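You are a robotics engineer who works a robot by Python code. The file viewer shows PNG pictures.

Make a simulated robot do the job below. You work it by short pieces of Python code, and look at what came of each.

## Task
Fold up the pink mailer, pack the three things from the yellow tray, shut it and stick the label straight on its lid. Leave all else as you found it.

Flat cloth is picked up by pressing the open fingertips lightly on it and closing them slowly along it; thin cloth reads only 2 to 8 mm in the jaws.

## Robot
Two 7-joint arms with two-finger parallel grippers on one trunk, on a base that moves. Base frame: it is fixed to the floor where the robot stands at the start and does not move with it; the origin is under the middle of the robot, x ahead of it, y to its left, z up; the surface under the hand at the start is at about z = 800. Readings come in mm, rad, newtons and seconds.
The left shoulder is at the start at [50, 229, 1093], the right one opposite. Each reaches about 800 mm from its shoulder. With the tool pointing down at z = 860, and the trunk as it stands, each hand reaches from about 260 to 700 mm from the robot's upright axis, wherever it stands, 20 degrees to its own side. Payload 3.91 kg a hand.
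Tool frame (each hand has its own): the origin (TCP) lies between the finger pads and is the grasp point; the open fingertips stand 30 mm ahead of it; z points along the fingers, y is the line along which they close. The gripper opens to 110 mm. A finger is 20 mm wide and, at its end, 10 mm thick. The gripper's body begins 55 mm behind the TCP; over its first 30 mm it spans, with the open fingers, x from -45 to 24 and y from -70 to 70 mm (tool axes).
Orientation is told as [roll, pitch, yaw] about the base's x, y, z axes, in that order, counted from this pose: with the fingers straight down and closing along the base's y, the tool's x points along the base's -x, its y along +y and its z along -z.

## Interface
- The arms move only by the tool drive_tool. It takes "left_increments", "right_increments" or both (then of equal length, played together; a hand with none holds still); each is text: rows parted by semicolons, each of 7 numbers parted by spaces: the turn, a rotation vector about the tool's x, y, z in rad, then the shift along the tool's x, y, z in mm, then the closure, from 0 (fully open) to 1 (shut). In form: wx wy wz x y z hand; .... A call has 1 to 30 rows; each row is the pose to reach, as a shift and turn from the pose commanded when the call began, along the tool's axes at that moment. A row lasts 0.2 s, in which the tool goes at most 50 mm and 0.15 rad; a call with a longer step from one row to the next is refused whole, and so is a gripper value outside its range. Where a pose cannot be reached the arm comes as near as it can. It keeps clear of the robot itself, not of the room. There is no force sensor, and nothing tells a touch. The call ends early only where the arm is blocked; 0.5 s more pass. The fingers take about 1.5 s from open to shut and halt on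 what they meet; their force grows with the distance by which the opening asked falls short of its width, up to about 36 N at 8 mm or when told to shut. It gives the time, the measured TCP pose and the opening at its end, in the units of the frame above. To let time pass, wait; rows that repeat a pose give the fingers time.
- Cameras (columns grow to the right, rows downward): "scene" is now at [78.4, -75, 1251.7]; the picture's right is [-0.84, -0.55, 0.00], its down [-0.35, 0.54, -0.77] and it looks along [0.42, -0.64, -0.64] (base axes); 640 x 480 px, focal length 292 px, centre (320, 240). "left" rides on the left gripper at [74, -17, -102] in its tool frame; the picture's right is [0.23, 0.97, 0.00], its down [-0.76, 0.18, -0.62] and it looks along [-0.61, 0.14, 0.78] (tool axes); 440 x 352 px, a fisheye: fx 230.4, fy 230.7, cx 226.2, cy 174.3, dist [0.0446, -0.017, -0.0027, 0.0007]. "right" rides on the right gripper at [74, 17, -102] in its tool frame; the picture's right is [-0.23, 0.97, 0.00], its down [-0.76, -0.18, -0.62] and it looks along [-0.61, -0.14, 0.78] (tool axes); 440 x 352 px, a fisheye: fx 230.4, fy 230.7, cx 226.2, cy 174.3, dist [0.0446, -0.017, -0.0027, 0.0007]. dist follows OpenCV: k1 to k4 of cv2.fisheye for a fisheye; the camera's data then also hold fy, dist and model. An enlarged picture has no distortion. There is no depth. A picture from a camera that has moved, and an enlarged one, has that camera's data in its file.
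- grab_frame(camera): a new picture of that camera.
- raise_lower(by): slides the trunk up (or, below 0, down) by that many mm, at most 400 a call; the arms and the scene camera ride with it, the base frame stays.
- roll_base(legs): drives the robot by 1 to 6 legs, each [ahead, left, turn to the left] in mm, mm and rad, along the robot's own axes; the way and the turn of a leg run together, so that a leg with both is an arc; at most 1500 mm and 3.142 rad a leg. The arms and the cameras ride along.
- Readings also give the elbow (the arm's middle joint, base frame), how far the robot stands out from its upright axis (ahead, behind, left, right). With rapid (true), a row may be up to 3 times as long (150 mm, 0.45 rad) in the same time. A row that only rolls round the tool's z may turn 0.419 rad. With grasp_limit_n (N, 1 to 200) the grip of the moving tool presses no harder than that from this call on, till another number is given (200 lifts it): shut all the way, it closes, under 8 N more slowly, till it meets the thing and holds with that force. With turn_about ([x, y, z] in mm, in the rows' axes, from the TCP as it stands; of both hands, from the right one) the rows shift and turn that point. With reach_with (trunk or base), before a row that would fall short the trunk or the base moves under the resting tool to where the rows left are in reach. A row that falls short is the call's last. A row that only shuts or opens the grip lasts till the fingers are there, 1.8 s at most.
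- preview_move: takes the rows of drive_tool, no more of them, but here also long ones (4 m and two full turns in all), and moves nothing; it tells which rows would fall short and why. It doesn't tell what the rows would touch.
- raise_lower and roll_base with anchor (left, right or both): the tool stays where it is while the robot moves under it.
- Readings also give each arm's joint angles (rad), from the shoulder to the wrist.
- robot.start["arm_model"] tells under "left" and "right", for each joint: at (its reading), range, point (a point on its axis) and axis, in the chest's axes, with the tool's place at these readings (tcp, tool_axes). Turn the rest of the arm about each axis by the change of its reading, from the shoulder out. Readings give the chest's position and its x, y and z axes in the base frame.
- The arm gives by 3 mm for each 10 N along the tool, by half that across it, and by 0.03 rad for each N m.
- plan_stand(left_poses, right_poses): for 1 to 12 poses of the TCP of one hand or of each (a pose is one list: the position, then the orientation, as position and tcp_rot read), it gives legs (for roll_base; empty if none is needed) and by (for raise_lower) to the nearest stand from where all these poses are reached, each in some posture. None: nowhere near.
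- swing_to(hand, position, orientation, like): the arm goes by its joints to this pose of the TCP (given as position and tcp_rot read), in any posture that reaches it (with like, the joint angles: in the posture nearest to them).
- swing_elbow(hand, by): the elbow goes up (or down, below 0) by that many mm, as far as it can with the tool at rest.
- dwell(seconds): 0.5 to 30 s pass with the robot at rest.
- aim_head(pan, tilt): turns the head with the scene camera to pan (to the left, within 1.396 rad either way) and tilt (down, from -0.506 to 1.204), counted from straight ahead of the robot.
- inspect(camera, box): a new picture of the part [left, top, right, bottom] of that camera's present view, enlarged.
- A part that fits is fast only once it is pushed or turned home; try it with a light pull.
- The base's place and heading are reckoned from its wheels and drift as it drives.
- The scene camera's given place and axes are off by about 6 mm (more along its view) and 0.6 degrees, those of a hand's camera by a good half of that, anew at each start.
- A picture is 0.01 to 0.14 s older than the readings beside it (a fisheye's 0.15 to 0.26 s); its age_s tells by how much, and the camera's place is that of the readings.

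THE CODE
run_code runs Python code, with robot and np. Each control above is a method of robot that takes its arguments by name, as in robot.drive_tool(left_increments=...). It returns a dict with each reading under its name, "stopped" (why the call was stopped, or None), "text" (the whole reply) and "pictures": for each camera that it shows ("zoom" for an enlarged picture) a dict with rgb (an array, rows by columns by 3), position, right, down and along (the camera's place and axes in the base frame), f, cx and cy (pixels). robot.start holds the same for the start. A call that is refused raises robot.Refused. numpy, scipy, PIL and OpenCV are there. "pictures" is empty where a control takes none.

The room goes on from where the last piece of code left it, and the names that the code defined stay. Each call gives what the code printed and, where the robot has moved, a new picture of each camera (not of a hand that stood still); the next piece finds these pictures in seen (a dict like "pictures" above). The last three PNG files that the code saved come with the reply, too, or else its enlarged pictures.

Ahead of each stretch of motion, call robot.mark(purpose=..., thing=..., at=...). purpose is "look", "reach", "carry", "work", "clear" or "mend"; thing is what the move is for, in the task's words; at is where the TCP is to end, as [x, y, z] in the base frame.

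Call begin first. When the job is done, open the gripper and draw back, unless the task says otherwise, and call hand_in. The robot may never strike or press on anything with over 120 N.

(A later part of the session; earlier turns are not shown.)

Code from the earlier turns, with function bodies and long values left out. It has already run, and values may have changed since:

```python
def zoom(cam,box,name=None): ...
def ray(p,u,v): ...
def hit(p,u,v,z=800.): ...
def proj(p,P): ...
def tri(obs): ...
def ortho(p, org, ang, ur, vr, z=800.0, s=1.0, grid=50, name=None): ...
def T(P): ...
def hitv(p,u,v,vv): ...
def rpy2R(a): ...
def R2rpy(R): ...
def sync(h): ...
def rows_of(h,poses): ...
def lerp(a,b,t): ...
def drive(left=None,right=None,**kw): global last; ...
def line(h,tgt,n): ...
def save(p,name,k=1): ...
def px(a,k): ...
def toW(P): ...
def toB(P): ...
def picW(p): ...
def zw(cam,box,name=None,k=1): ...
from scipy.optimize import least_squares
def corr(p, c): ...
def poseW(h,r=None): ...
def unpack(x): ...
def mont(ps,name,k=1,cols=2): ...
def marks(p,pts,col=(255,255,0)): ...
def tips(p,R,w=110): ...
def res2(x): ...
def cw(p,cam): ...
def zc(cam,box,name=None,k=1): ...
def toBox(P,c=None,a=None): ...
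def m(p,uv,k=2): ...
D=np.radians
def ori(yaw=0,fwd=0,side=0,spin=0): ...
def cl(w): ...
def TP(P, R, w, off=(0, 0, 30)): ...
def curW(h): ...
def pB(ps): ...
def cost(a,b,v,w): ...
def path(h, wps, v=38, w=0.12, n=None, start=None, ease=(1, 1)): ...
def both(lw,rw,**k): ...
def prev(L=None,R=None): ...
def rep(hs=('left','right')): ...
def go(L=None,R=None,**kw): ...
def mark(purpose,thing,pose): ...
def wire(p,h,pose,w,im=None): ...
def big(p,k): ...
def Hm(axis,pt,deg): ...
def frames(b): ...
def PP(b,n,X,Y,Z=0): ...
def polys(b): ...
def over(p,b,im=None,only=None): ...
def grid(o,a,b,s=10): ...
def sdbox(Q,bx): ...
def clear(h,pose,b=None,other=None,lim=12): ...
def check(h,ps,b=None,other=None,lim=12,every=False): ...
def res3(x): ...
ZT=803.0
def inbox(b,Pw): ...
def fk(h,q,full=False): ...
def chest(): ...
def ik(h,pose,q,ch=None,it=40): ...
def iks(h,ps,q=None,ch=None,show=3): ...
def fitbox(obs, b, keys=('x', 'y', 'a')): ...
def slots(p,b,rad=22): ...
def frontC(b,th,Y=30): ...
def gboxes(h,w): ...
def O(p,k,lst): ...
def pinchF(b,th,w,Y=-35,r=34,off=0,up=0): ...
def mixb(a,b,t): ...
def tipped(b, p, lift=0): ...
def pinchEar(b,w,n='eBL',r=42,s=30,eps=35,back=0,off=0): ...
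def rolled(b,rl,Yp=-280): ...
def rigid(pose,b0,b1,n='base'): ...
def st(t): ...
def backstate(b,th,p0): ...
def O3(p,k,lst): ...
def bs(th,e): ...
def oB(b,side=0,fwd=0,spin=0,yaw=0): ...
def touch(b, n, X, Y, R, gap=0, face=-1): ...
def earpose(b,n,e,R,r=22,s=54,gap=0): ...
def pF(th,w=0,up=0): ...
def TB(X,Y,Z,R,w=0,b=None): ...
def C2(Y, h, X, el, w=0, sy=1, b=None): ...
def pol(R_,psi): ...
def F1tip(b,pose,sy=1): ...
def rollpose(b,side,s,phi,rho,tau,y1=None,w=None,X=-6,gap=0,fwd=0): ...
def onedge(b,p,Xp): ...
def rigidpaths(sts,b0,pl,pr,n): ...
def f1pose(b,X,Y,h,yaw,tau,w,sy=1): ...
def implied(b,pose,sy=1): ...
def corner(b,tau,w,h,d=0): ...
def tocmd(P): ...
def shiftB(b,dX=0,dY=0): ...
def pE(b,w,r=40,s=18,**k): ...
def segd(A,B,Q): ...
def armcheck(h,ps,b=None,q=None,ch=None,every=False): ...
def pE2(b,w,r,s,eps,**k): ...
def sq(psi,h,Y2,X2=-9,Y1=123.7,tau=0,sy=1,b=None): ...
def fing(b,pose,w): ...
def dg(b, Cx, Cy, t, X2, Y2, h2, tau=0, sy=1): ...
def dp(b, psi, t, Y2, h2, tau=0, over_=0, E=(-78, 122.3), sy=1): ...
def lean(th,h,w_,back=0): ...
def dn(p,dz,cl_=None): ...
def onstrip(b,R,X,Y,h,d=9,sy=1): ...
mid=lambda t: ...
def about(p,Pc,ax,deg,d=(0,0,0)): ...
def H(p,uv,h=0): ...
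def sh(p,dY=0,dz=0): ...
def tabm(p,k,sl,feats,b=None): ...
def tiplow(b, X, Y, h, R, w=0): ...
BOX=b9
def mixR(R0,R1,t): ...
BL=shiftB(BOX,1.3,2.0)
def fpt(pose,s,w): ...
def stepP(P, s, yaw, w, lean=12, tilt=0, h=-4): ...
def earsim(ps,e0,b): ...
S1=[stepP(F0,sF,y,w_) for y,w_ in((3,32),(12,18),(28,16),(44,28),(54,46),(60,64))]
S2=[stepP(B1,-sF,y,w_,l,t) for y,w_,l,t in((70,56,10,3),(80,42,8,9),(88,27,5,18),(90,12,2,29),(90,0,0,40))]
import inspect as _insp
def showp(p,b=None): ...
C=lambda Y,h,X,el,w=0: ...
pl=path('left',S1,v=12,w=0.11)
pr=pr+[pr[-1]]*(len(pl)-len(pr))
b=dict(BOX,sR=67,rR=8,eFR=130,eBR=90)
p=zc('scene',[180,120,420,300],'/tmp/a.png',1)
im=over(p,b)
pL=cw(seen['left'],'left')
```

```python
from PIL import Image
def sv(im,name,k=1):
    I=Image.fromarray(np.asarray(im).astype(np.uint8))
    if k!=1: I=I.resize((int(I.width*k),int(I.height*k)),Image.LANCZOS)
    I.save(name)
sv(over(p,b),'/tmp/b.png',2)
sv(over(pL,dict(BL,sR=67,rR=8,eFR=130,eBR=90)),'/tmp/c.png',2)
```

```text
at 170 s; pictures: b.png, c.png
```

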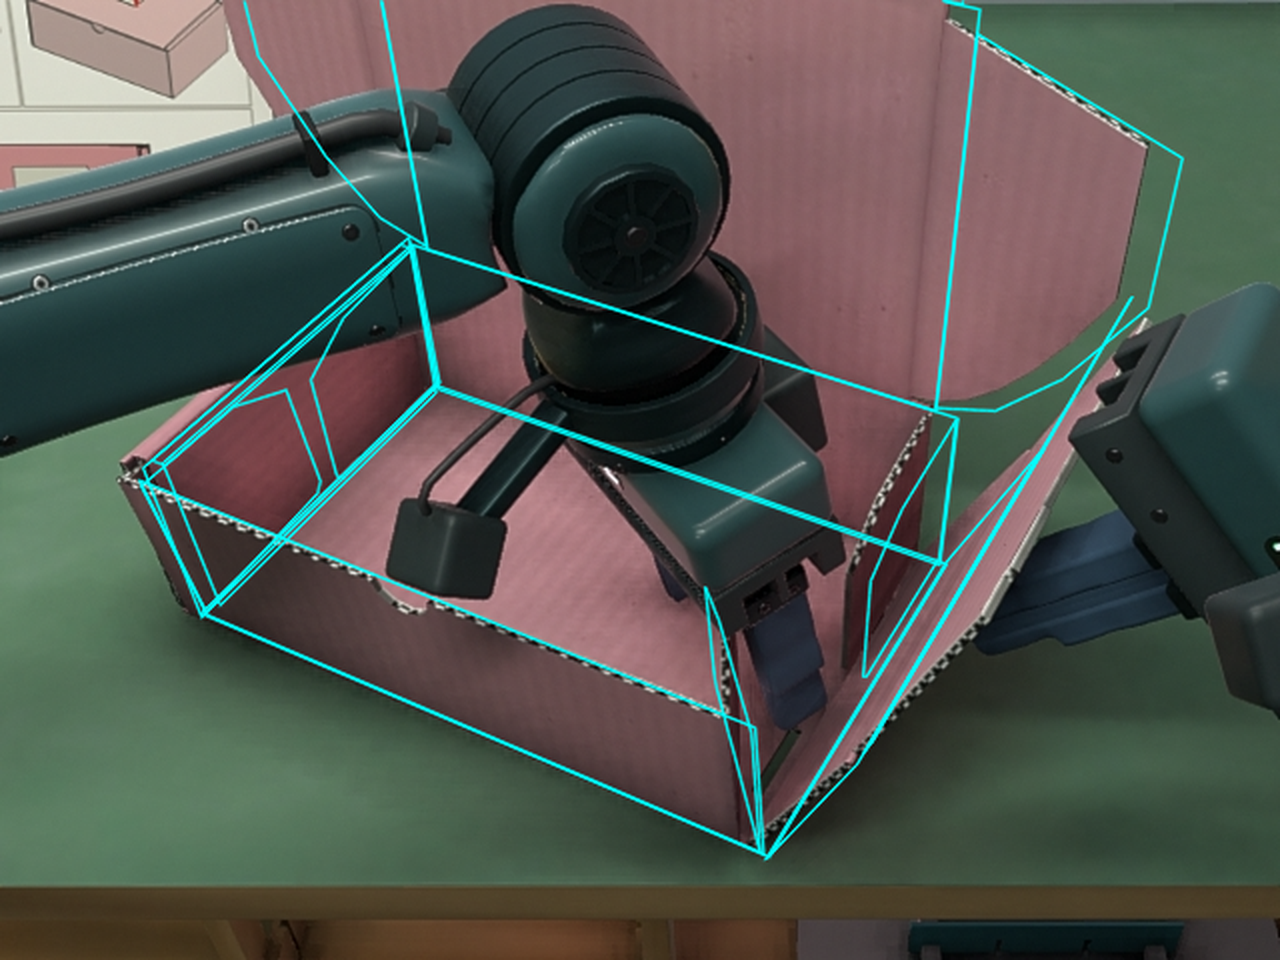

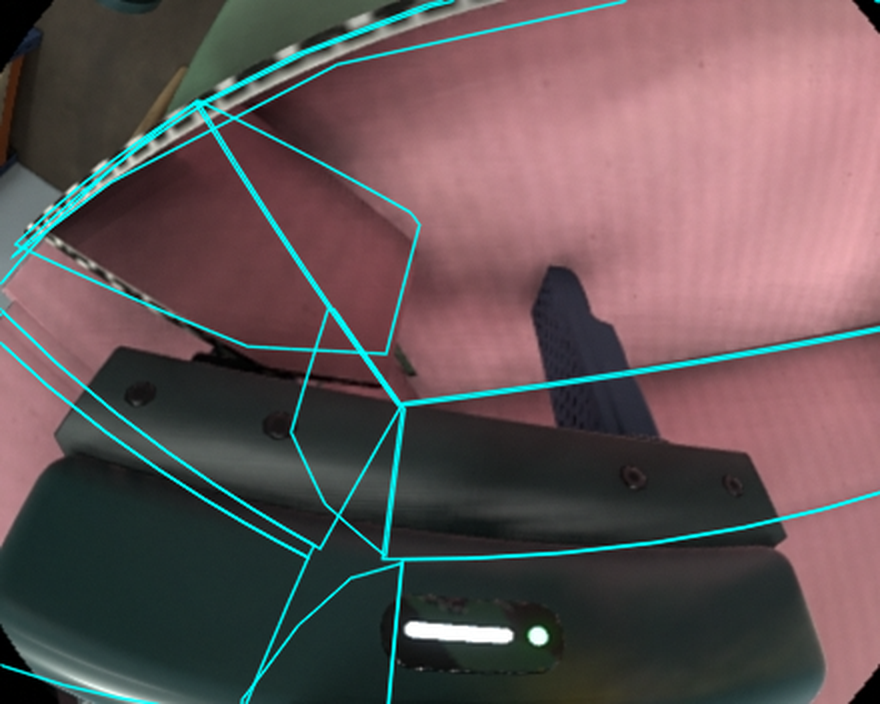

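```python
import dis
pg=polys(b)
print(type(pg))
for k,v in (pg.items() if isinstance(pg,dict) else enumerate(pg)):
    print(k,np.round([inbox(b,x) for x in v],1).tolist())
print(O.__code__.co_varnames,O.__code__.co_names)
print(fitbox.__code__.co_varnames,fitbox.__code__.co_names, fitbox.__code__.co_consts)
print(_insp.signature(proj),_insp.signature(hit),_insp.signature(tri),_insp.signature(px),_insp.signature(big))
dis.dis(O)
```

```text
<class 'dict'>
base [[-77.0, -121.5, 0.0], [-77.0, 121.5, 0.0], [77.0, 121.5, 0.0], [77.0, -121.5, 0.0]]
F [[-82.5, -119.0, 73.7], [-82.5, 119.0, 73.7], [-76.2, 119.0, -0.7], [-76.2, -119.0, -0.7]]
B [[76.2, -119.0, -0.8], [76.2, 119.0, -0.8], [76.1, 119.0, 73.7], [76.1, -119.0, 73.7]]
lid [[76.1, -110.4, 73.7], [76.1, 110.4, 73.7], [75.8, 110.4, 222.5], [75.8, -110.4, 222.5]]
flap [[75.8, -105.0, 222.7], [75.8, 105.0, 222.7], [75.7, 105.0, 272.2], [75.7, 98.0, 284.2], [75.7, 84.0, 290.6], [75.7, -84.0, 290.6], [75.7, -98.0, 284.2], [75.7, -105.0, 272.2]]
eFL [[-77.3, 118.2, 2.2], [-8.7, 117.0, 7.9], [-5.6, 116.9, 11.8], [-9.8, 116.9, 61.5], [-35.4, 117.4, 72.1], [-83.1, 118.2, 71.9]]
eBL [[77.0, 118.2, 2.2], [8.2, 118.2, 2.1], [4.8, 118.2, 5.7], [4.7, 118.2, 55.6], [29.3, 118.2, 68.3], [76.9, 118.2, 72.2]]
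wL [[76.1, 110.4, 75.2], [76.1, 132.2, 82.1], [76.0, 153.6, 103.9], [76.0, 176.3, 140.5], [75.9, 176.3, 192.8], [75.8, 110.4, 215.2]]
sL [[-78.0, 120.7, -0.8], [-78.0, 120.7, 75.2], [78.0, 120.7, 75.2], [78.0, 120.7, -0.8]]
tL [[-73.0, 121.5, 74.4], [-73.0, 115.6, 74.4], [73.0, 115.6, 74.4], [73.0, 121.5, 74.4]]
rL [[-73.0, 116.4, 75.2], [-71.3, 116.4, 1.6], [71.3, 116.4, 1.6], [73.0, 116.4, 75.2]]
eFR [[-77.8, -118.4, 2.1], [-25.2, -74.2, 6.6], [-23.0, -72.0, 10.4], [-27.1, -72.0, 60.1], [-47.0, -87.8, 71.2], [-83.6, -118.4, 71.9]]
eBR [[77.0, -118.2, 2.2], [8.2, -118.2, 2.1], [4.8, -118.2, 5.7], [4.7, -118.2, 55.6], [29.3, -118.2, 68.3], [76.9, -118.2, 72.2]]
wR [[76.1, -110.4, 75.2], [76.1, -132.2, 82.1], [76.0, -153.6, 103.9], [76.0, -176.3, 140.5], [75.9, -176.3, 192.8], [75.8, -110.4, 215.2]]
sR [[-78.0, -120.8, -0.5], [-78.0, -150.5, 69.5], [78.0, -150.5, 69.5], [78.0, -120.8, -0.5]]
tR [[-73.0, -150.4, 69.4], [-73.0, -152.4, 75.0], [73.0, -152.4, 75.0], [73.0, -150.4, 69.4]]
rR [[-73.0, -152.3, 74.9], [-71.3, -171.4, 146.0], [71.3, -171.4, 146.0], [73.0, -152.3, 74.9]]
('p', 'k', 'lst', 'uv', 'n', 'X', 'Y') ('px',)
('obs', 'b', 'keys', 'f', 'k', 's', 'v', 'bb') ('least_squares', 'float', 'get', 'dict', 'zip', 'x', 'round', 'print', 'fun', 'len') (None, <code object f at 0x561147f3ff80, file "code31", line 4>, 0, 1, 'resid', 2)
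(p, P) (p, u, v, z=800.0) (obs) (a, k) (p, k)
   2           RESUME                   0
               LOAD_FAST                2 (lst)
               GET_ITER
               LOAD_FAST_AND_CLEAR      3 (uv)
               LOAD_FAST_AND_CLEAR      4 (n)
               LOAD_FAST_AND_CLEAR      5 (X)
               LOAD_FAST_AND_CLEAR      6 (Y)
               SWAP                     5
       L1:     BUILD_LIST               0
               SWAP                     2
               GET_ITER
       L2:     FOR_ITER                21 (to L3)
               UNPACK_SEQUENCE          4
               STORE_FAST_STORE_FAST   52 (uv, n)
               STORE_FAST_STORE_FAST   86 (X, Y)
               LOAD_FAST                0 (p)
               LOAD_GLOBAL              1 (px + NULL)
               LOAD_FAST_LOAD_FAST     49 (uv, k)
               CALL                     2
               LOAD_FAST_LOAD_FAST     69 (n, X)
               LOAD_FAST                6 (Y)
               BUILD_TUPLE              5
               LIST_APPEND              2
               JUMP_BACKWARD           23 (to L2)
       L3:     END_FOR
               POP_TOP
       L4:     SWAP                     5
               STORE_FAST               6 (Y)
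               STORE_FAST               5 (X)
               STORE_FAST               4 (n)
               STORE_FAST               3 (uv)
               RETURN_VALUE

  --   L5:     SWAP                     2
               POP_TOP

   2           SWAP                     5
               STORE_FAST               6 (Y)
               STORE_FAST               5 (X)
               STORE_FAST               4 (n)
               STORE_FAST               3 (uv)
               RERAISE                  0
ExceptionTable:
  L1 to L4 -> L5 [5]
at 170 s; pictures: none, as the robot has not moved
```

```python
def V(p,k,lst): return [(p,px(uv,k),n,i) for uv,n,i in lst]
def fitv(obs,b,keys=('x','y','a'),quiet=False):
    def f(v):
        bb=dict(b,**dict(zip(keys,v))); pg=polys(bb); out=[]
        for p,uv,n,i in obs:
            P=pg[n][i]; d=np.linalg.norm(P-np.array(p['position']))
            out+=list((np.array(proj(p,P))[:2]-np.array(uv))*d/p['f'])
        return out
    s=least_squares(f,[float(b.get(k,0)) for k in keys])
    bb=dict(b,**dict(zip(keys,map(float,s.x))))
    if not quiet: print({k:round(bb[k],1) for k in keys},'resid mm',np.round(s.fun.reshape(-1,2),1).tolist())
    return bb
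ob=V(p,2,[((124,478),'F',1),((722,713),'F',0),((748,843),'F',3),((190,612),'F',2),((930,412),'B',3),((1148,146),'wR',4),((947,20),'wR',5)])
bb=fitv(ob,b,('x','y','a','F'))
sv(over(p,bb),'/tmp/b.png',2)
sv(over(pL,shiftB(bb,0,0)),'/tmp/c.png',2)
pR=cw(seen['right'],'right'); sv(over(pR,bb),'/tmp/d.png',2)
```

```text
{'x': 536.4, 'y': 74.6, 'a': -26.9, 'F': 85.3} resid mm [[-2.3, -1.0], [3.0, 0.6], [-1.7, -0.4], [-0.7, -0.6], [1.1, -1.4], [0.8, 0.3], [-0.1, 1.5]]
at 170 s; pictures: b.png, c.png, d.png
```

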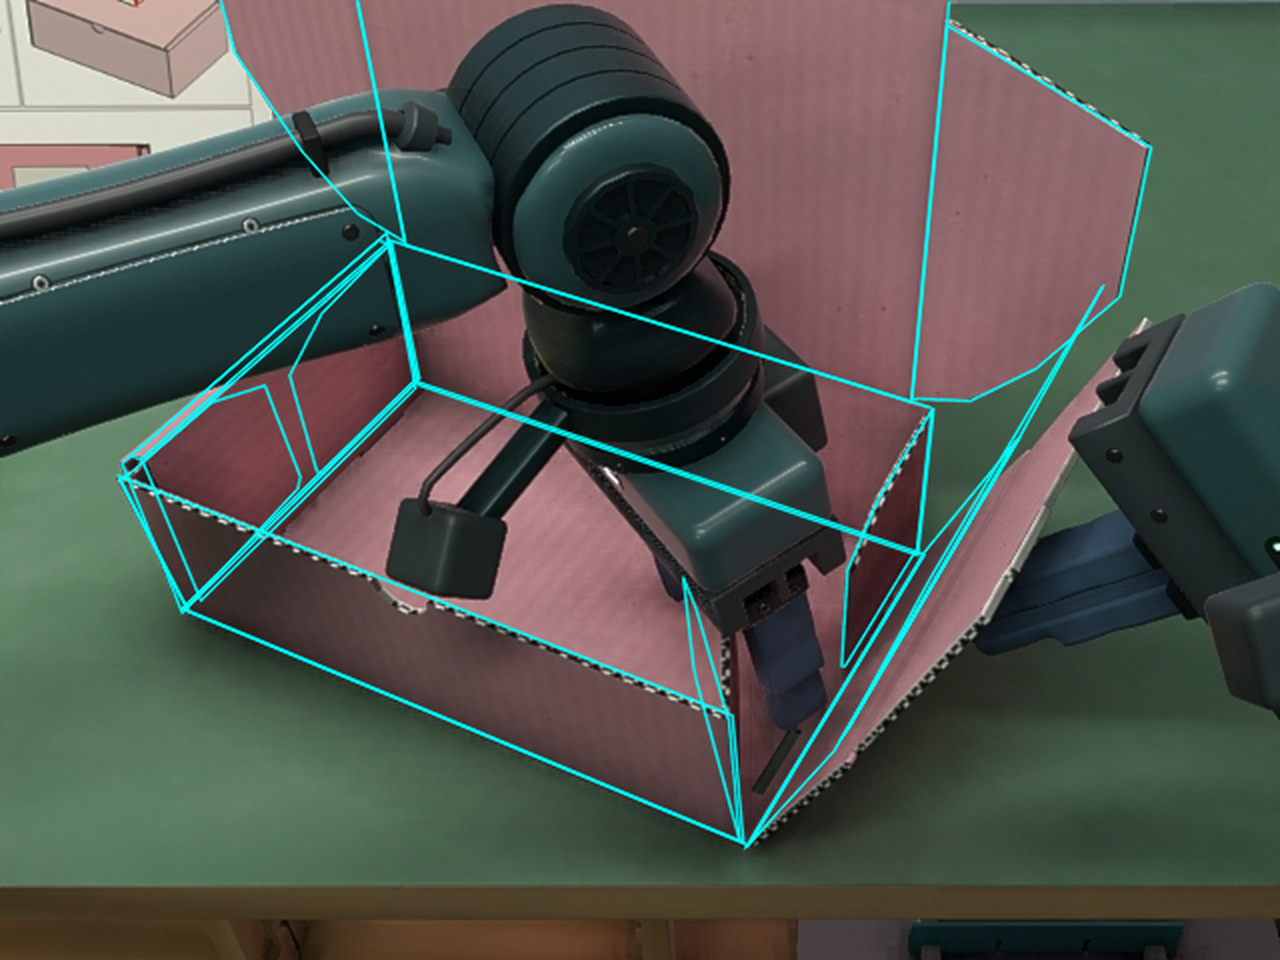

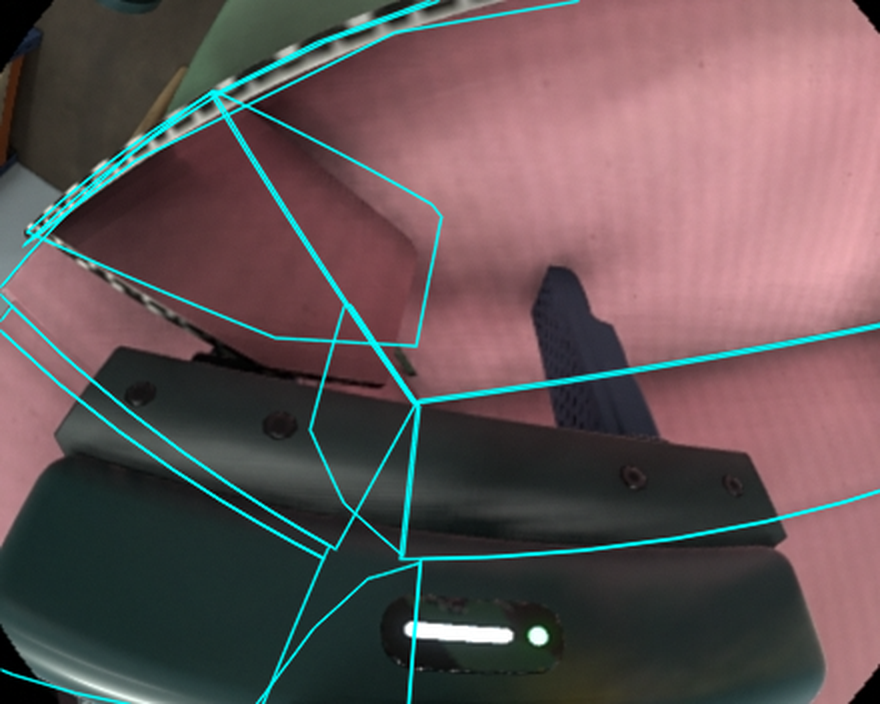

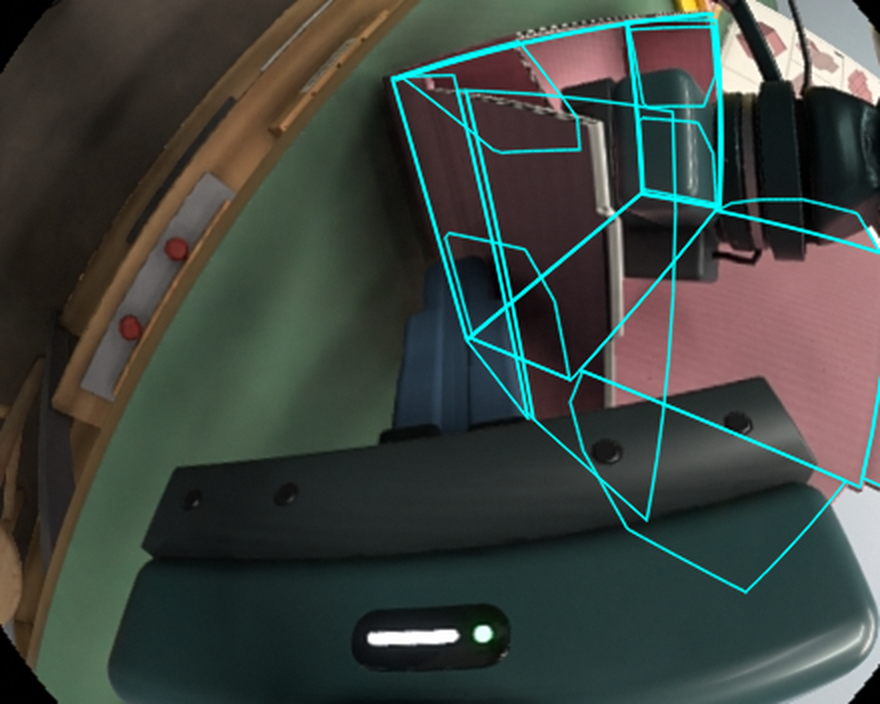

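```python
BOX=dict(bb,sR=58,rR=6,eFR=121,eBR=90); BL=shiftB(BOX,0.5,0.5)
C=lambda Y,h,X,el,w=0:C2(Y,h,X,el,w,sy=-1,b=BOX)
fing(BL,poseW('left') if False else S2[-1],0)
K=[C(*pol(86,77),-12,48),C(*pol(116,84),-10,56,30),
   rollpose(BOX,'R',90,32,42,26,w=56),rollpose(BOX,'R',90,50,47,25,w=70),rollpose(BOX,'R',90,62,50,25,y1=143),
   rollpose(BOX,'R',90,76,52,24,y1=129),rollpose(BOX,'R',90,92,53,21,y1=123.5)]
for k in K:
    w=110*(1-k[2]); print('TCP',np.round(inbox(BOX,k[0]),1),'w',round(w,1),'z',np.round(k[1][:,2],2)); fing(BOX,k,w); implied(BOX,k,-1)
dis.dis(sq)
```

```text
F1 [array([  8.6, -46.8,  -0.1]), array([ 28.6, -47. ,  -0.1]), array([  8.8, -27.5,  22.8]), array([ 28.8, -27.7,  22.8])]
F2 [array([  8.6, -46.8,  -0.1]), array([ 28.6, -47. ,  -0.1]), array([  8.8, -27.5,  22.8]), array([ 28.8, -27.7,  22.8])]
TCP [ -12.  -165.6   96.3] w 0.0 z [ 0.3   0.6  -0.74]
F1 [array([ -22. , -145.5,   74. ]), array([  -2. , -145.5,   74. ]), array([ -22. , -165.6,   96.3]), array([  -2. , -165.6,   96.3])]
F2 [array([ -22. , -145.5,   74. ]), array([  -2. , -145.5,   74. ]), array([ -22. , -165.6,   96.3]), array([  -2. , -165.6,   96.3])]
TCP [ -10.  -168.6  122.8] w 30.0 z [ 0.25  0.5  -0.83]
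F1 [array([ -20. , -139.4,  106.3]), array([  -0. , -139.4,  106.3]), array([ -20. , -156.2,  131.2]), array([   0. , -156.2,  131.2])]
F2 [array([ -20. , -164.3,   89.6]), array([   0. , -164.3,   89.6]), array([ -20. , -181.1,  114.4]), array([   0. , -181.1,  114.4])]
TCP [  -6. -142.  132.] w 56.0 z [ 0.2   0.39 -0.9 ]
F1 [array([ -16. , -103.7,  117.3]), array([   4. , -103.7,  117.3]), array([ -16. , -116.9,  144.3]), array([   4. , -116.9,  144.3])]
F2 [array([ -16. , -154.1,   92.8]), array([   4. , -154.1,   92.8]), array([ -16. , -167.2,  119.7]), array([   4. , -167.2,  119.7])]
TCP [  -6.  -132.   124.1] w 70.0 z [ 0.19  0.38 -0.91]
F1 [array([-16. , -87.6, 111.7]), array([  4. , -87.6, 111.7]), array([ -16. , -100.3,  138.9]), array([   4. , -100.3,  138.9])]
F2 [array([ -16. , -151. ,   82.2]), array([   4. , -151. ,   82.2]), array([ -16. , -163.7,  109.3]), array([   4. , -163.7,  109.3])]
TCP [  -6.  -123.2  116.4] w 71.7 z [ 0.19  0.38 -0.91]
F1 [array([-16. , -78. , 104.3]), array([  4. , -78. , 104.3]), array([-16. , -90.7, 131.5]), array([  4. , -90.7, 131.5])]
F2 [array([ -16., -143.,   74.]), array([   4., -143.,   74.]), array([ -16. , -155.7,  101.2]), array([   4. , -155.7,  101.2])]
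TCP [  -6.  -112.1  108. ] w 63.8 z [ 0.18  0.36 -0.91]
F1 [array([-16. , -70.7,  93.6]), array([  4. , -70.7,  93.6]), array([-16. , -82.9, 121. ]), array([  4. , -82.9, 121. ])]
F2 [array([ -16. , -129. ,   67.6]), array([   4. , -129. ,   67.6]), array([ -16. , -141.2,   95. ]), array([   4. , -141.2,   95. ])]
TCP [  -6.  -106.    96.6] w 60.5 z [ 0.16  0.32 -0.93]
F1 [array([-16. , -67. ,  79.4]), array([  4. , -67. ,  79.4]), array([-16. , -77.7, 107.5]), array([  4. , -77.7, 107.5])]
F2 [array([ -16. , -123.5,   57.7]), array([   4. , -123.5,   57.7]), array([ -16. , -134.3,   85.8]), array([   4. , -134.3,   85.8])]
  2           RESUME                   0

  3           LOAD_GLOBAL              0 (np)
              LOAD_ATTR                3 (sin + NULL|self)
              LOAD_GLOBAL              5 (D + NULL)
              LOAD_FAST                0 (psi)
              CALL                     1
              CALL                     1
              LOAD_GLOBAL              0 (np)
              LOAD_ATTR                7 (cos + NULL|self)
              LOAD_GLOBAL              5 (D + NULL)
              LOAD_FAST                0 (psi)
              CALL                     1
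              CALL                     1
              STORE_FAST_STORE_FAST  152 (c_, s)
              LOAD_FAST                4 (Y1)
              LOAD_CONST               1 (20)
              LOAD_FAST                8 (s)
              BINARY_OP                5 (*)
              BINARY_OP                0 (+)
              LOAD_FAST                2 (Y2)
              BINARY_OP               10 (-)
              LOAD_FAST                9 (c_)
              BINARY_OP               11 (/)
              STORE_FAST              10 (w)

  4           LOAD_GLOBAL              9 (f1pose + NULL)
              LOAD_FAST                7 (b)
              COPY                     1
              TO_BOOL
              POP_JUMP_IF_TRUE         6 (to L1)
              POP_TOP
              LOAD_GLOBAL             10 (BOX)
      L1:     LOAD_FAST_LOAD_FAST     58 (X2, w)
              LOAD_FAST                8 (s)
              BINARY_OP                5 (*)
              BINARY_OP               10 (-)
              LOAD_CONST               2 (10)
              LOAD_FAST                9 (c_)
              BINARY_OP                5 (*)
              BINARY_OP               10 (-)
              LOAD_FAST                4 (Y1)
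              LOAD_CONST               2 (10)
              LOAD_FAST                8 (s)
              BINARY_OP                5 (*)
              BINARY_OP                0 (+)
              LOAD_FAST_LOAD_FAST     16 (h, psi)
              LOAD_FAST_LOAD_FAST     90 (tau, w)
              LOAD_FAST                6 (sy)
              CALL                     8
              RETURN_VALUE
at 170 s; pictures: none, as the robot has not moved
```

```python
SQ=[sq(0,h,Y2,X2=-6+10,Y1=122.8,sy=-1,b=BOX) for Y2,h in [(80.6,48),(84,41),(90,35),(98,30),(106,27)]]
for k in SQ:
    w=110*(1-k[2]); print('TCP',np.round(inbox(BOX,k[0]),1),'w',round(w,1),'x',np.round(k[1][:,0],2)); fing(BOX,k,w); print(implied(BOX,k,-1))
b90=dict(BOX,sR=90,rR=180,eFR=90,eBR=90)
for k in K+SQ:
    check('right',[k],b90,other=S2[-1],lim=14)
pr=path('right',K+SQ,v=20,w=0.1)
armcheck('right',pr,b90)
print(prev(None,pr[:30]))
```

```text
TCP [  -6.  -101.7   78. ] w 42.2 x [-0.89  0.45  0.  ]
F1 [array([-16. , -80.6,  48. ]), array([  4. , -80.6,  48. ]), array([-16. , -80.6,  78. ]), array([  4. , -80.6,  78. ])]
F2 [array([ -16. , -122.8,   48. ]), array([   4. , -122.8,   48. ]), array([ -16. , -122.8,   78. ]), array([   4. , -122.8,   78. ])]
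(np.float64(131.5), 46, 4)
TCP [  -6.  -103.4   71. ] w 38.8 x [-0.89  0.45  0.  ]
F1 [array([-16., -84.,  41.]), array([  4., -84.,  41.]), array([-16., -84.,  71.]), array([  4., -84.,  71.])]
F2 [array([ -16. , -122.8,   41. ]), array([   4. , -122.8,   41. ]), array([ -16. , -122.8,   71. ]), array([   4. , -122.8,   71. ])]
(np.float64(140.5), 48, 4)
TCP [  -6.  -106.4   65. ] w 32.8 x [-0.89  0.45  0.  ]
F1 [array([-16., -90.,  35.]), array([  4., -90.,  35.]), array([-16., -90.,  65.]), array([  4., -90.,  65.])]
F2 [array([ -16. , -122.8,   35. ]), array([   4. , -122.8,   35. ]), array([ -16. , -122.8,   65. ]), array([   4. , -122.8,   65. ])]
(np.float64(150.0), 49, 4)
TCP [  -6.  -110.4   60. ] w 24.8 x [-0.89  0.45  0.  ]
F1 [array([-16., -98.,  30.]), array([  4., -98.,  30.]), array([-16., -98.,  60.]), array([  4., -98.,  60.])]
F2 [array([ -16. , -122.8,   30. ]), array([   4. , -122.8,   30. ]), array([ -16. , -122.8,   60. ]), array([   4. , -122.8,   60. ])]
(np.float64(161.0), 49, -16)
TCP [  -6.  -114.4   57. ] w 16.8 x [-0.89  0.45  0.  ]
F1 [array([ -16., -106.,   27.]), array([   4., -106.,   27.]), array([ -16., -106.,   57.]), array([   4., -106.,   57.])]
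F2 [array([ -16. , -122.8,   27. ]), array([   4. , -122.8,   27. ]), array([ -16. , -122.8,   57. ]), array([   4. , -122.8,   57. ])]
(np.float64(170.5), 49, 4)
right 1 rows; nearest: {}
right 1 rows; nearest: {}
right 1 rows; nearest: {}
right 1 rows; nearest: {}
right 1 rows; nearest: {'tip+/hand': (28.5, 0)}
right 1 rows; nearest: {'tip-/eFR': (10.5, 0), 'tip-/sR': (7.9, 0), 'tip-/tR': (9.9, 0), 'tip-/rR': (13.4, 0), 'tip+/hand': (22.6, 0)}
right 1 rows; nearest: {'tip-/eFR': (4.5, 0), 'tip-/eBR': (5.0, 0), 'tip-/sR': (2.7, 0), 'fin-/sR': (11.7, 0), 'tip-/tR': (8.1, 0), 'fin-/tR': (11.7, 0), 'tip-/rR': (8.0, 0), 'tip+/hand': (24.2, 0), 'fin+/hand': (21.0, 0)}
right 1 rows; nearest: {'tip-/eFR': (3.8, 0), 'fin-/eFR': (7.9, 0), 'tip-/eBR': (3.9, 0), 'tip-/sR': (1.3, 0), 'fin-/sR': (1.3, 0), 'tip-/tR': (3.5, 0), 'fin-/tR': (1.3, 0), 'tip-/rR': (7.2, 0), 'fin-/rR': (7.2, 0), 'fin+/hand': (25.0, 0), 'rail/hand': (16.0, 0)}
right 1 rows; nearest: {'tip-/eFR': (3.8, 0), 'fin-/eFR': (3.8, 0), 'tip-/eBR': (3.9, 0), 'fin-/eBR': (9.1, 0), 'tip-/sR': (1.3, 0), 'fin-/sR': (1.3, 0), 'tip-/tR': (10.3, 0), 'fin-/tR': (1.3, 0), 'tip-/rR': (7.2, 0), 'fin-/rR': (7.2, 0), 'fin+/hand': (28.4, 0), 'rail/hand': (11.8, 0), 'body/hand': (25.3, 0)}
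right 1 rows; nearest: {'tip-/eFR': (3.8, 0), 'fin-/eFR': (3.8, 0), 'tip-/eBR': (3.9, 0), 'fin-/eBR': (4.9, 0), 'tip-/sR': (1.3, 0), 'fin-/sR': (1.3, 0), 'fin-/tR': (1.3, 0), 'tip-/rR': (7.2, 0), 'fin-/rR': (7.2, 0), 'rail/hand': (10.3, 0), 'body/hand': (23.2, 0)}
right 1 rows; nearest: {'tip-/eFR': (3.8, 0), 'fin-/eFR': (3.8, 0), 'tip-/eBR': (3.9, 0), 'fin-/eBR': (3.8, 0), 'tip-/sR': (1.3, 0), 'fin-/sR': (1.3, 0), 'fin-/tR': (1.3, 0), 'tip-/rR': (7.2, 0), 'fin-/rR': (7.2, 0), 'rail/hand': (10.1, 0), 'body/hand': (23.1, 0)}
right 1 rows; nearest: {'tip+/eFR': (13.0, 0), 'fin+/eFR': (13.0, 0), 'tip-/eFR': (3.8, 0), 'fin-/eFR': (3.8, 0), 'tip+/eBR': (13.0, 0), 'fin+/eBR': (13.0, 0), 'tip-/eBR': (3.9, 0), 'fin-/eBR': (3.8, 0), 'tip-/sR': (1.3, 0), 'fin-/sR': (1.3, 0), 'fin+/tR': (9.6, 0), 'fin-/tR': (1.3, 0), 'tip+/rR': (9.6, 0), 'fin+/rR': (9.6, 0), 'tip-/rR': (7.2, 0), 'fin-/rR': (7.2, 0), 'rail/hand': (11.3, 0), 'body/hand': (24.2, 0)}
right arm nearest {'box': (28, 13)}
preview 15 rows: right hand would fall short: row 8, 9, 10, 11, 12, 13, 14, 15 (row 8: the arm would meet the other arm; short by 14.0 mm and 0.017 rad; the last pose is in reach with the trunk moved by -150.0 mm; with reach_with the robot looks for a place from which the rows are in reach)
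False
at 170 s; pictures: scene
```

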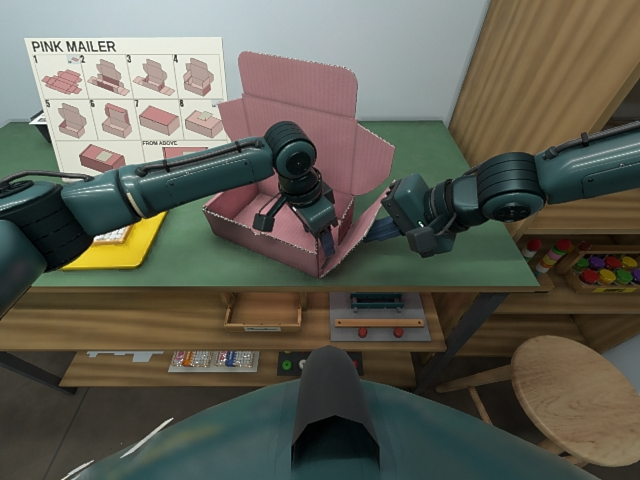

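```python
Xb=np.array([np.cos(D(BOX['a'])),np.sin(D(BOX['a'])),0]); Yb=np.array([-Xb[1],Xb[0],0])
def BW(X,Y,Z,b=None):
    b=b or BOX; a=D(b['a']); return np.array([b['x']+X*np.cos(a)-Y*np.sin(a),b['y']+X*np.sin(a)+Y*np.cos(a),ZT+Z])
print(inbox(BOX,BW(1,2,3)))
Pc=BW(18,-42,-3,BL)
e=about(S2[-1],Pc,Xb,-4)
print(np.round(e[1][:,2],2),np.round(S2[-1][1][:,2],2)); fing(BL,e,0)
check('left',[e],b90,lim=25)
for k in SQ: check('right',[k],None,other=e,lim=14)
armcheck('left',path('left',S2[:-1]+[e],v=12,w=0.11),b90)
```

```text
[1. 2. 3.]
[-0.32 -0.62 -0.72] [-0.3  -0.57 -0.77]
F1 [array([  8.6, -46.6,   0.2]), array([ 28.6, -46.8,   0.2]), array([  8.8, -25.7,  21.8]), array([ 28.8, -25.9,  21.8])]
F2 [array([  8.6, -46.6,   0.2]), array([ 28.6, -46.8,   0.2]), array([  8.8, -25.7,  21.8]), array([ 28.8, -25.9,  21.8])]
left 1 rows; nearest: {'tip+/table': (-3.4, 0), 'fin+/table': (8.8, 0), 'tip-/table': (2.2, 0), 'fin-/table': (19.2, 0), 'rail/table': (18.6, 0), 'tip+/base': (-2.6, 0), 'fin+/base': (8.1, 0), 'tip-/base': (1.0, 0), 'fin-/base': (18.4, 0), 'rail/base': (17.7, 0), 'cam/F': (15.9, 0), 'neck/B': (22.6, 0), 'block/B': (10.8, 0), 'neck/lid': (22.3, 0), 'wrist/lid': (14.0, 0), 'block/lid': (10.8, 0), 'wrist/flap': (14.9, 0), 'neck/wL': (23.5, 0), 'wrist/wL': (13.5, 0)}
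right 1 rows; nearest: {'rail/hand': (22.2, 0)}
right 1 rows; nearest: {'rail/hand': (18.6, 0)}
right 1 rows; nearest: {'rail/hand': (16.6, 0)}
right 1 rows; nearest: {'rail/hand': (16.2, 0)}
right 1 rows; nearest: {'rail/hand': (18.4, 0)}
left arm nearest {'box': (1, 11)}
at 170 s; pictures: none, as the robot has not moved
```

```python
e2=about(e,Pc,Yb,-3)
print(np.round(inbox(BL,e2[0]-190*e2[1][:,2]),0))
e2=dn(e2,0.5,1.0)
fing(BL,e2,0)
check('left',[e2],b90,lim=20)
pl=path('left',S2[:-1]+[e2],v=12,w=0.11)
armcheck('left',pl,b90)
pr=path('right',[C(*pol(86,74),-12,47)],v=6,n=len(pl))
print(len(pl),len(pr))
check('left',pl,dict(BOX,sR=74,eFR=90),other=pr[-1],lim=8)
print(prev(pl,pr))
```

```text
[ 12. 106. 158.]
F1 [array([  8.4, -46.6,  -0.8]), array([ 28.4, -46.8,   0.2]), array([  7.5, -25.7,  20.7]), array([ 27.5, -25.9,  21.8])]
F2 [array([  8.4, -46.6,  -0.8]), array([ 28.4, -46.8,   0.2]), array([  7.5, -25.7,  20.7]), array([ 27.5, -25.9,  21.8])]
left 1 rows; nearest: {'tip+/table': (-3.9, 0), 'fin+/table': (8.0, 0), 'tip-/table': (1.8, 0), 'fin-/table': (18.4, 0), 'rail/table': (17.0, 0), 'tip+/base': (-3.1, 0), 'fin+/base': (7.1, 0), 'tip-/base': (0.4, 0), 'fin-/base': (17.3, 0), 'rail/base': (16.1, 0), 'cam/F': (9.9, 0), 'block/B': (14.2, 0), 'wrist/lid': (19.7, 0), 'block/lid': (14.8, 0), 'wrist/wL': (19.7, 0)}
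left arm nearest {'box': (9, 8)}
12 12
left 12 rows; nearest: {'tip+/table': (-3.9, 11), 'tip-/table': (-0.9, 0), 'tip+/base': (-3.1, 11), 'tip-/base': (-2.1, 0), 'tip-/eFR': (1.3, 0), 'fin-/eFR': (-0.8, 0), 'rail/eFR': (6.7, 0), 'tip-/sR': (2.9, 0), 'fin-/sR': (7.4, 0), 'rail/hand': (10.7, 0), 'body/hand': (22.8, 0), 'tip-/eBR': (5.9, 1), 'fin-/eBR': (5.6, 2), 'fin+/base': (7.1, 11)}
preview 12 rows: every row is in reach
True
at 170 s; pictures: scene
```

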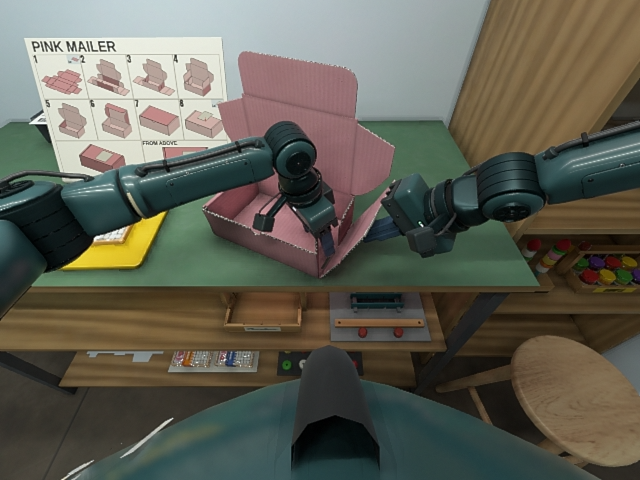

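```python
mark('work','pink mailer: right side wall',pl[-1])
r=go(pl,pr)
p=zc('scene',[180,120,420,300]); sv(over(p,dict(BOX,sR=74,eFR=90)),'/tmp/b.png',2)
```

```text
left tcp [540.6  42.3 829.9] tip [531.9  23.2 808.5] err [-0.4 -1.6  5.6] rot err [-0.007  0.    -0.   ] w 0.1 q [1.122, 0.269, -1.059, 0.881, 1.778, -1.515, -0.026] elbow [323. 291. 977.]
right tcp [448.  -72.9 899.9] tip [457.3 -54.6 878.1] err [-0.7 -1.1  2.1] rot err [ 0.003 -0.004 -0.002] w 0.1 q [1.895, 0.775, -2.176, 2.056, 1.424, -0.391, 1.817] elbow [ 274. -438. 1161.]
clock 172.5 chest [  -1.7   -2.9 1099.2]
at 173 s; pictures: scene, right, left, b.png
```

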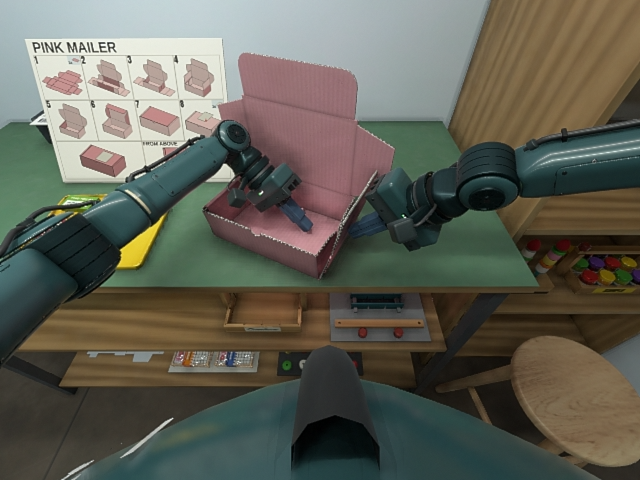

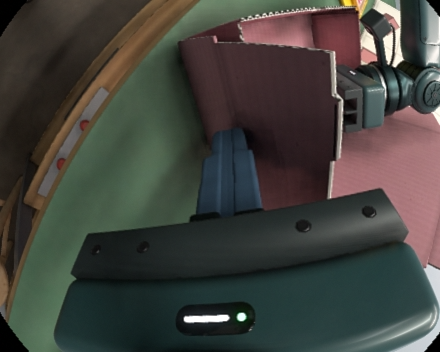

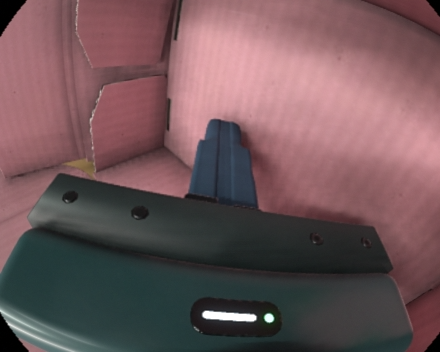

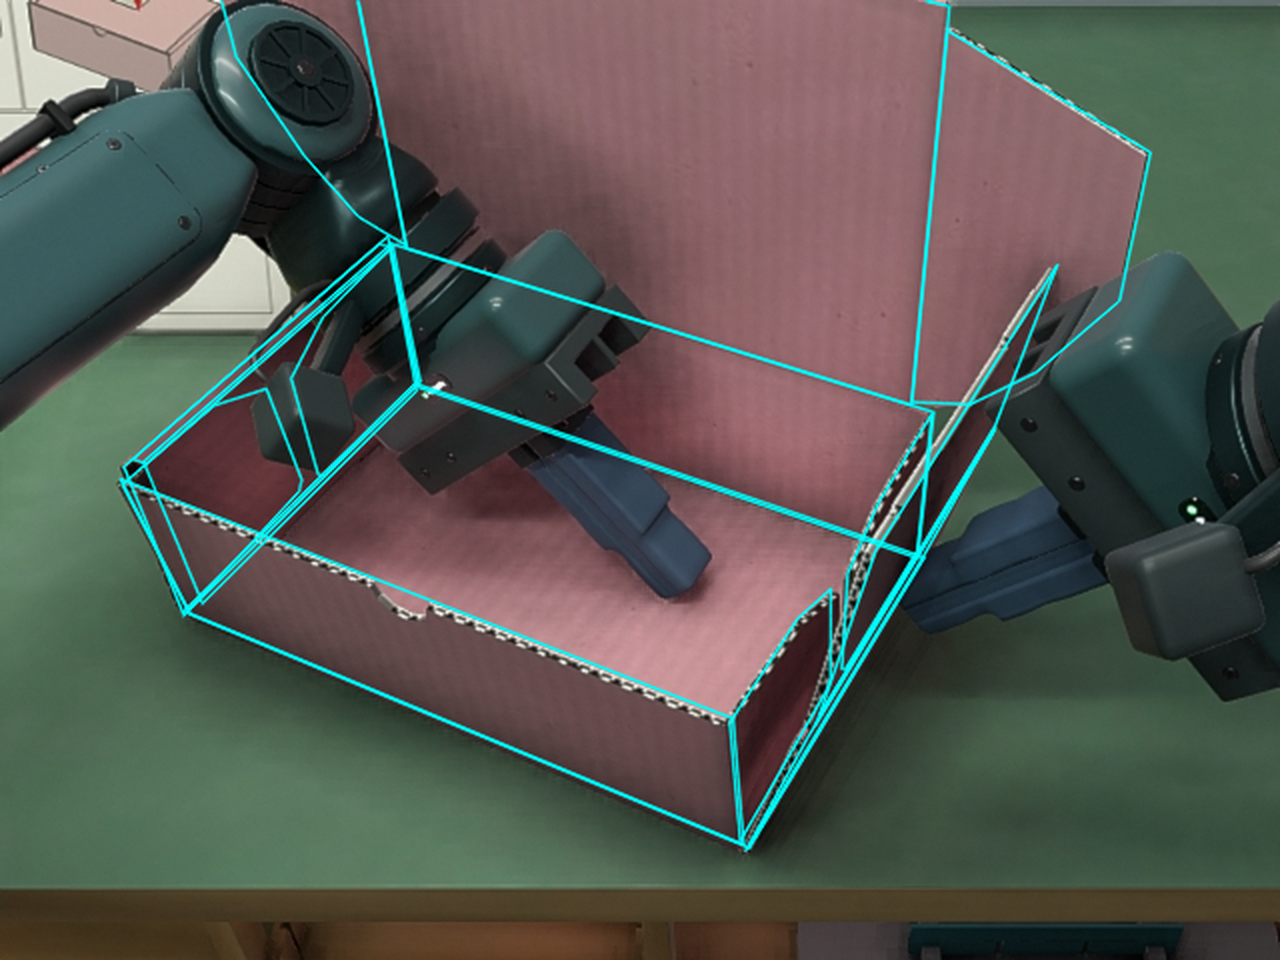

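```python
BOX=dict(BOX,sR=74,rR=6,eFR=90,eBR=90)
pr=path('right',K[1:],v=20,w=0.1)
print(len(pr),prev(None,pr))
armcheck('right',pr,b90)
check('right',pr,None,other=curW('left'),lim=14)
prs=path('right',K[1:]+SQ,v=20,w=0.1); print(prev(None,prs))
```

```text
preview 8 rows: every row is in reach
8 True
right arm nearest {'box': (53, 7)}
right 8 rows; nearest: {'tip+/hand': (29.0, 6), 'fin+/hand': (28.7, 7)}
preview 14 rows: every row is in reach
True
at 173 s; pictures: scene
```

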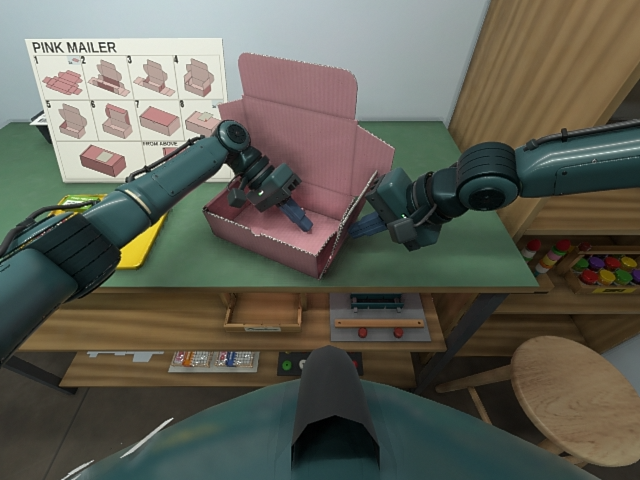

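```python
pr=path('right',K[1:],v=9,w=0.08)
print(len(pr))
mark('work','pink mailer: right side wall',pr[-1])
r=go(None,pr)
p=zc('scene',[180,120,420,300]); sv(over(p,dict(BOX,sR=90,rR=92)),'/tmp/b.png',2)
pL=cw(robot.grab_frame(camera='left')['pictures']['left'],'left'); save(pL,'/tmp/c.png',2)
```

```text
14
right tcp [483.2 -18.8 901.4] tip [488.3  -9.2 873.4] err [ 0.1 -1.6  1.8] rot err [ 0.    -0.005 -0.002] w 61.3 q [1.927, 0.375, -2.096, 1.705, 1.831, -0.792, 1.676] elbow [ 329. -329. 1191.]
clock 175.7 chest [  -1.9   -2.7 1099.6]
at 176 s; pictures: scene, right, b.png, c.png
```

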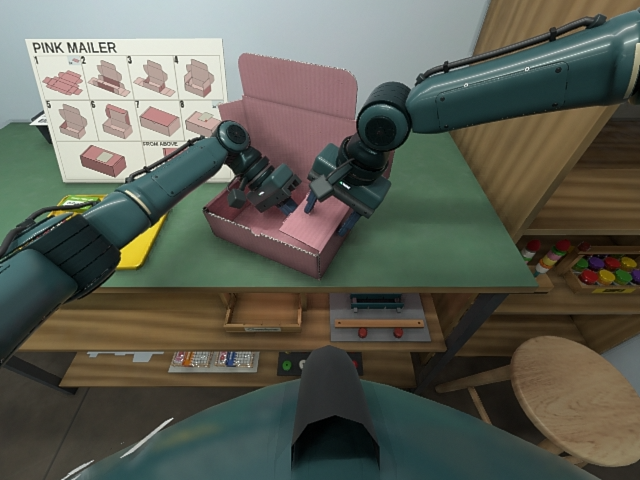

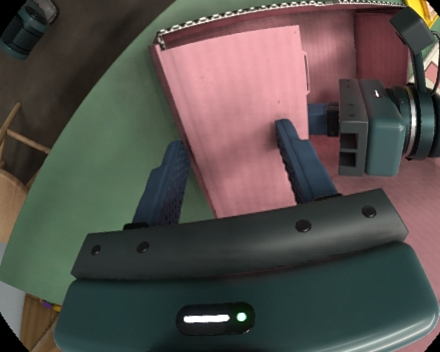

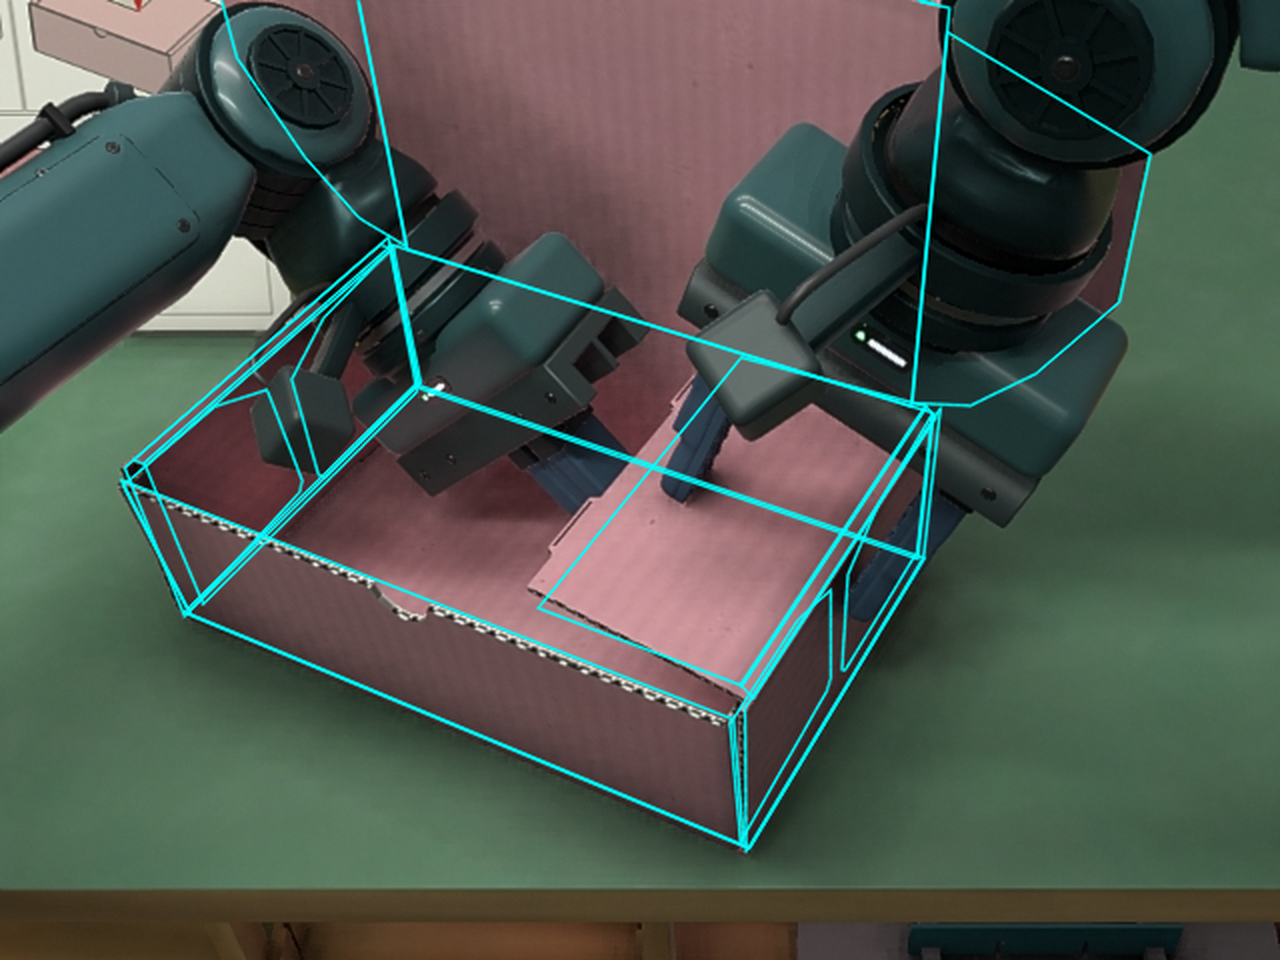

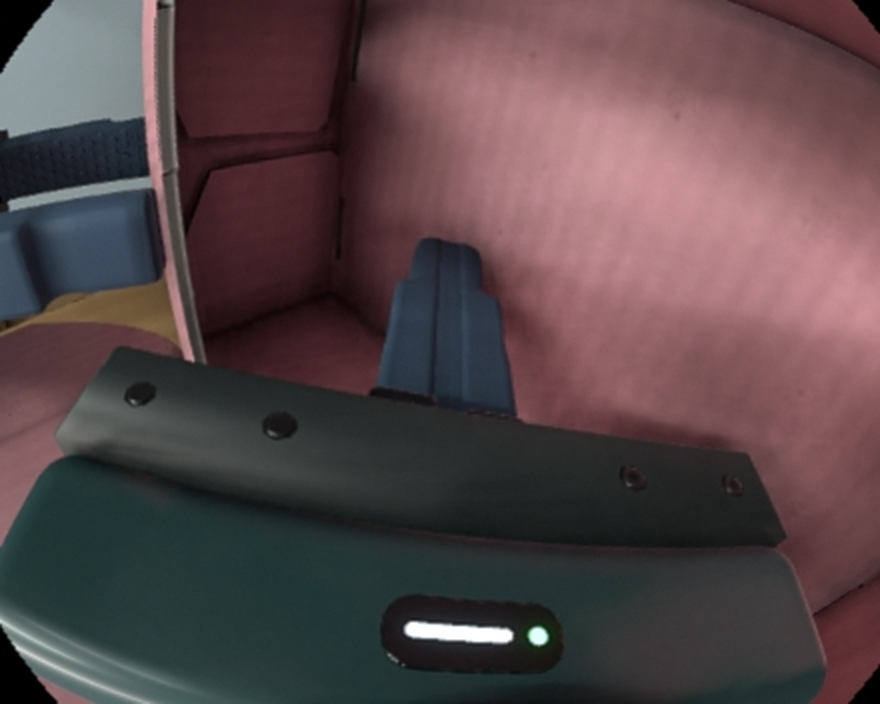

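```python
Km=rollpose(BOX,'R',90,113,49,11,y1=123.0)
fing(BOX,Km,110*(1-Km[2]))
pr=path('right',[Km]+SQ[:4],v=8,w=0.08)
print(len(pr),prev(None,pr))
check('right',pr,None,other=curW('left'),lim=14)
mark('work','pink mailer: right side wall',pr[-1])
r=go(None,pr)
p=zc('scene',[180,120,420,300]); sv(over(p,dict(BOX,sR=90,rR=161)),'/tmp/b.png',2)
pL=cw(robot.grab_frame(camera='left')['pictures']['left'],'left'); save(pL,'/tmp/c.png',2)
```

```text
F1 [array([-16., -73.,  62.]), array([  4., -73.,  62.]), array([-16. , -78.7,  91.5]), array([  4. , -78.7,  91.5])]
F2 [array([ -16. , -123. ,   52.3]), array([   4. , -123. ,   52.3]), array([ -16. , -128.7,   81.8]), array([   4. , -128.7,   81.8])]
preview 9 rows: every row is in reach
9 True
right 9 rows; nearest: {'fin+/hand': (28.7, 0), 'rail/hand': (16.5, 8)}
right tcp [484.2 -21.  864.5] tip [484.1 -20.9 834.5] err [3.1 0.1 1.5] rot err [ 0.004  0.003 -0.004] w 27.6 q [1.873, 0.145, -2.142, 1.443, 1.977, -1.115, 1.588] elbow [ 350. -255. 1180.]
clock 178.2 chest [  -1.2   -1.9 1099.1]
at 178 s; pictures: scene, right, b.png, c.png
```

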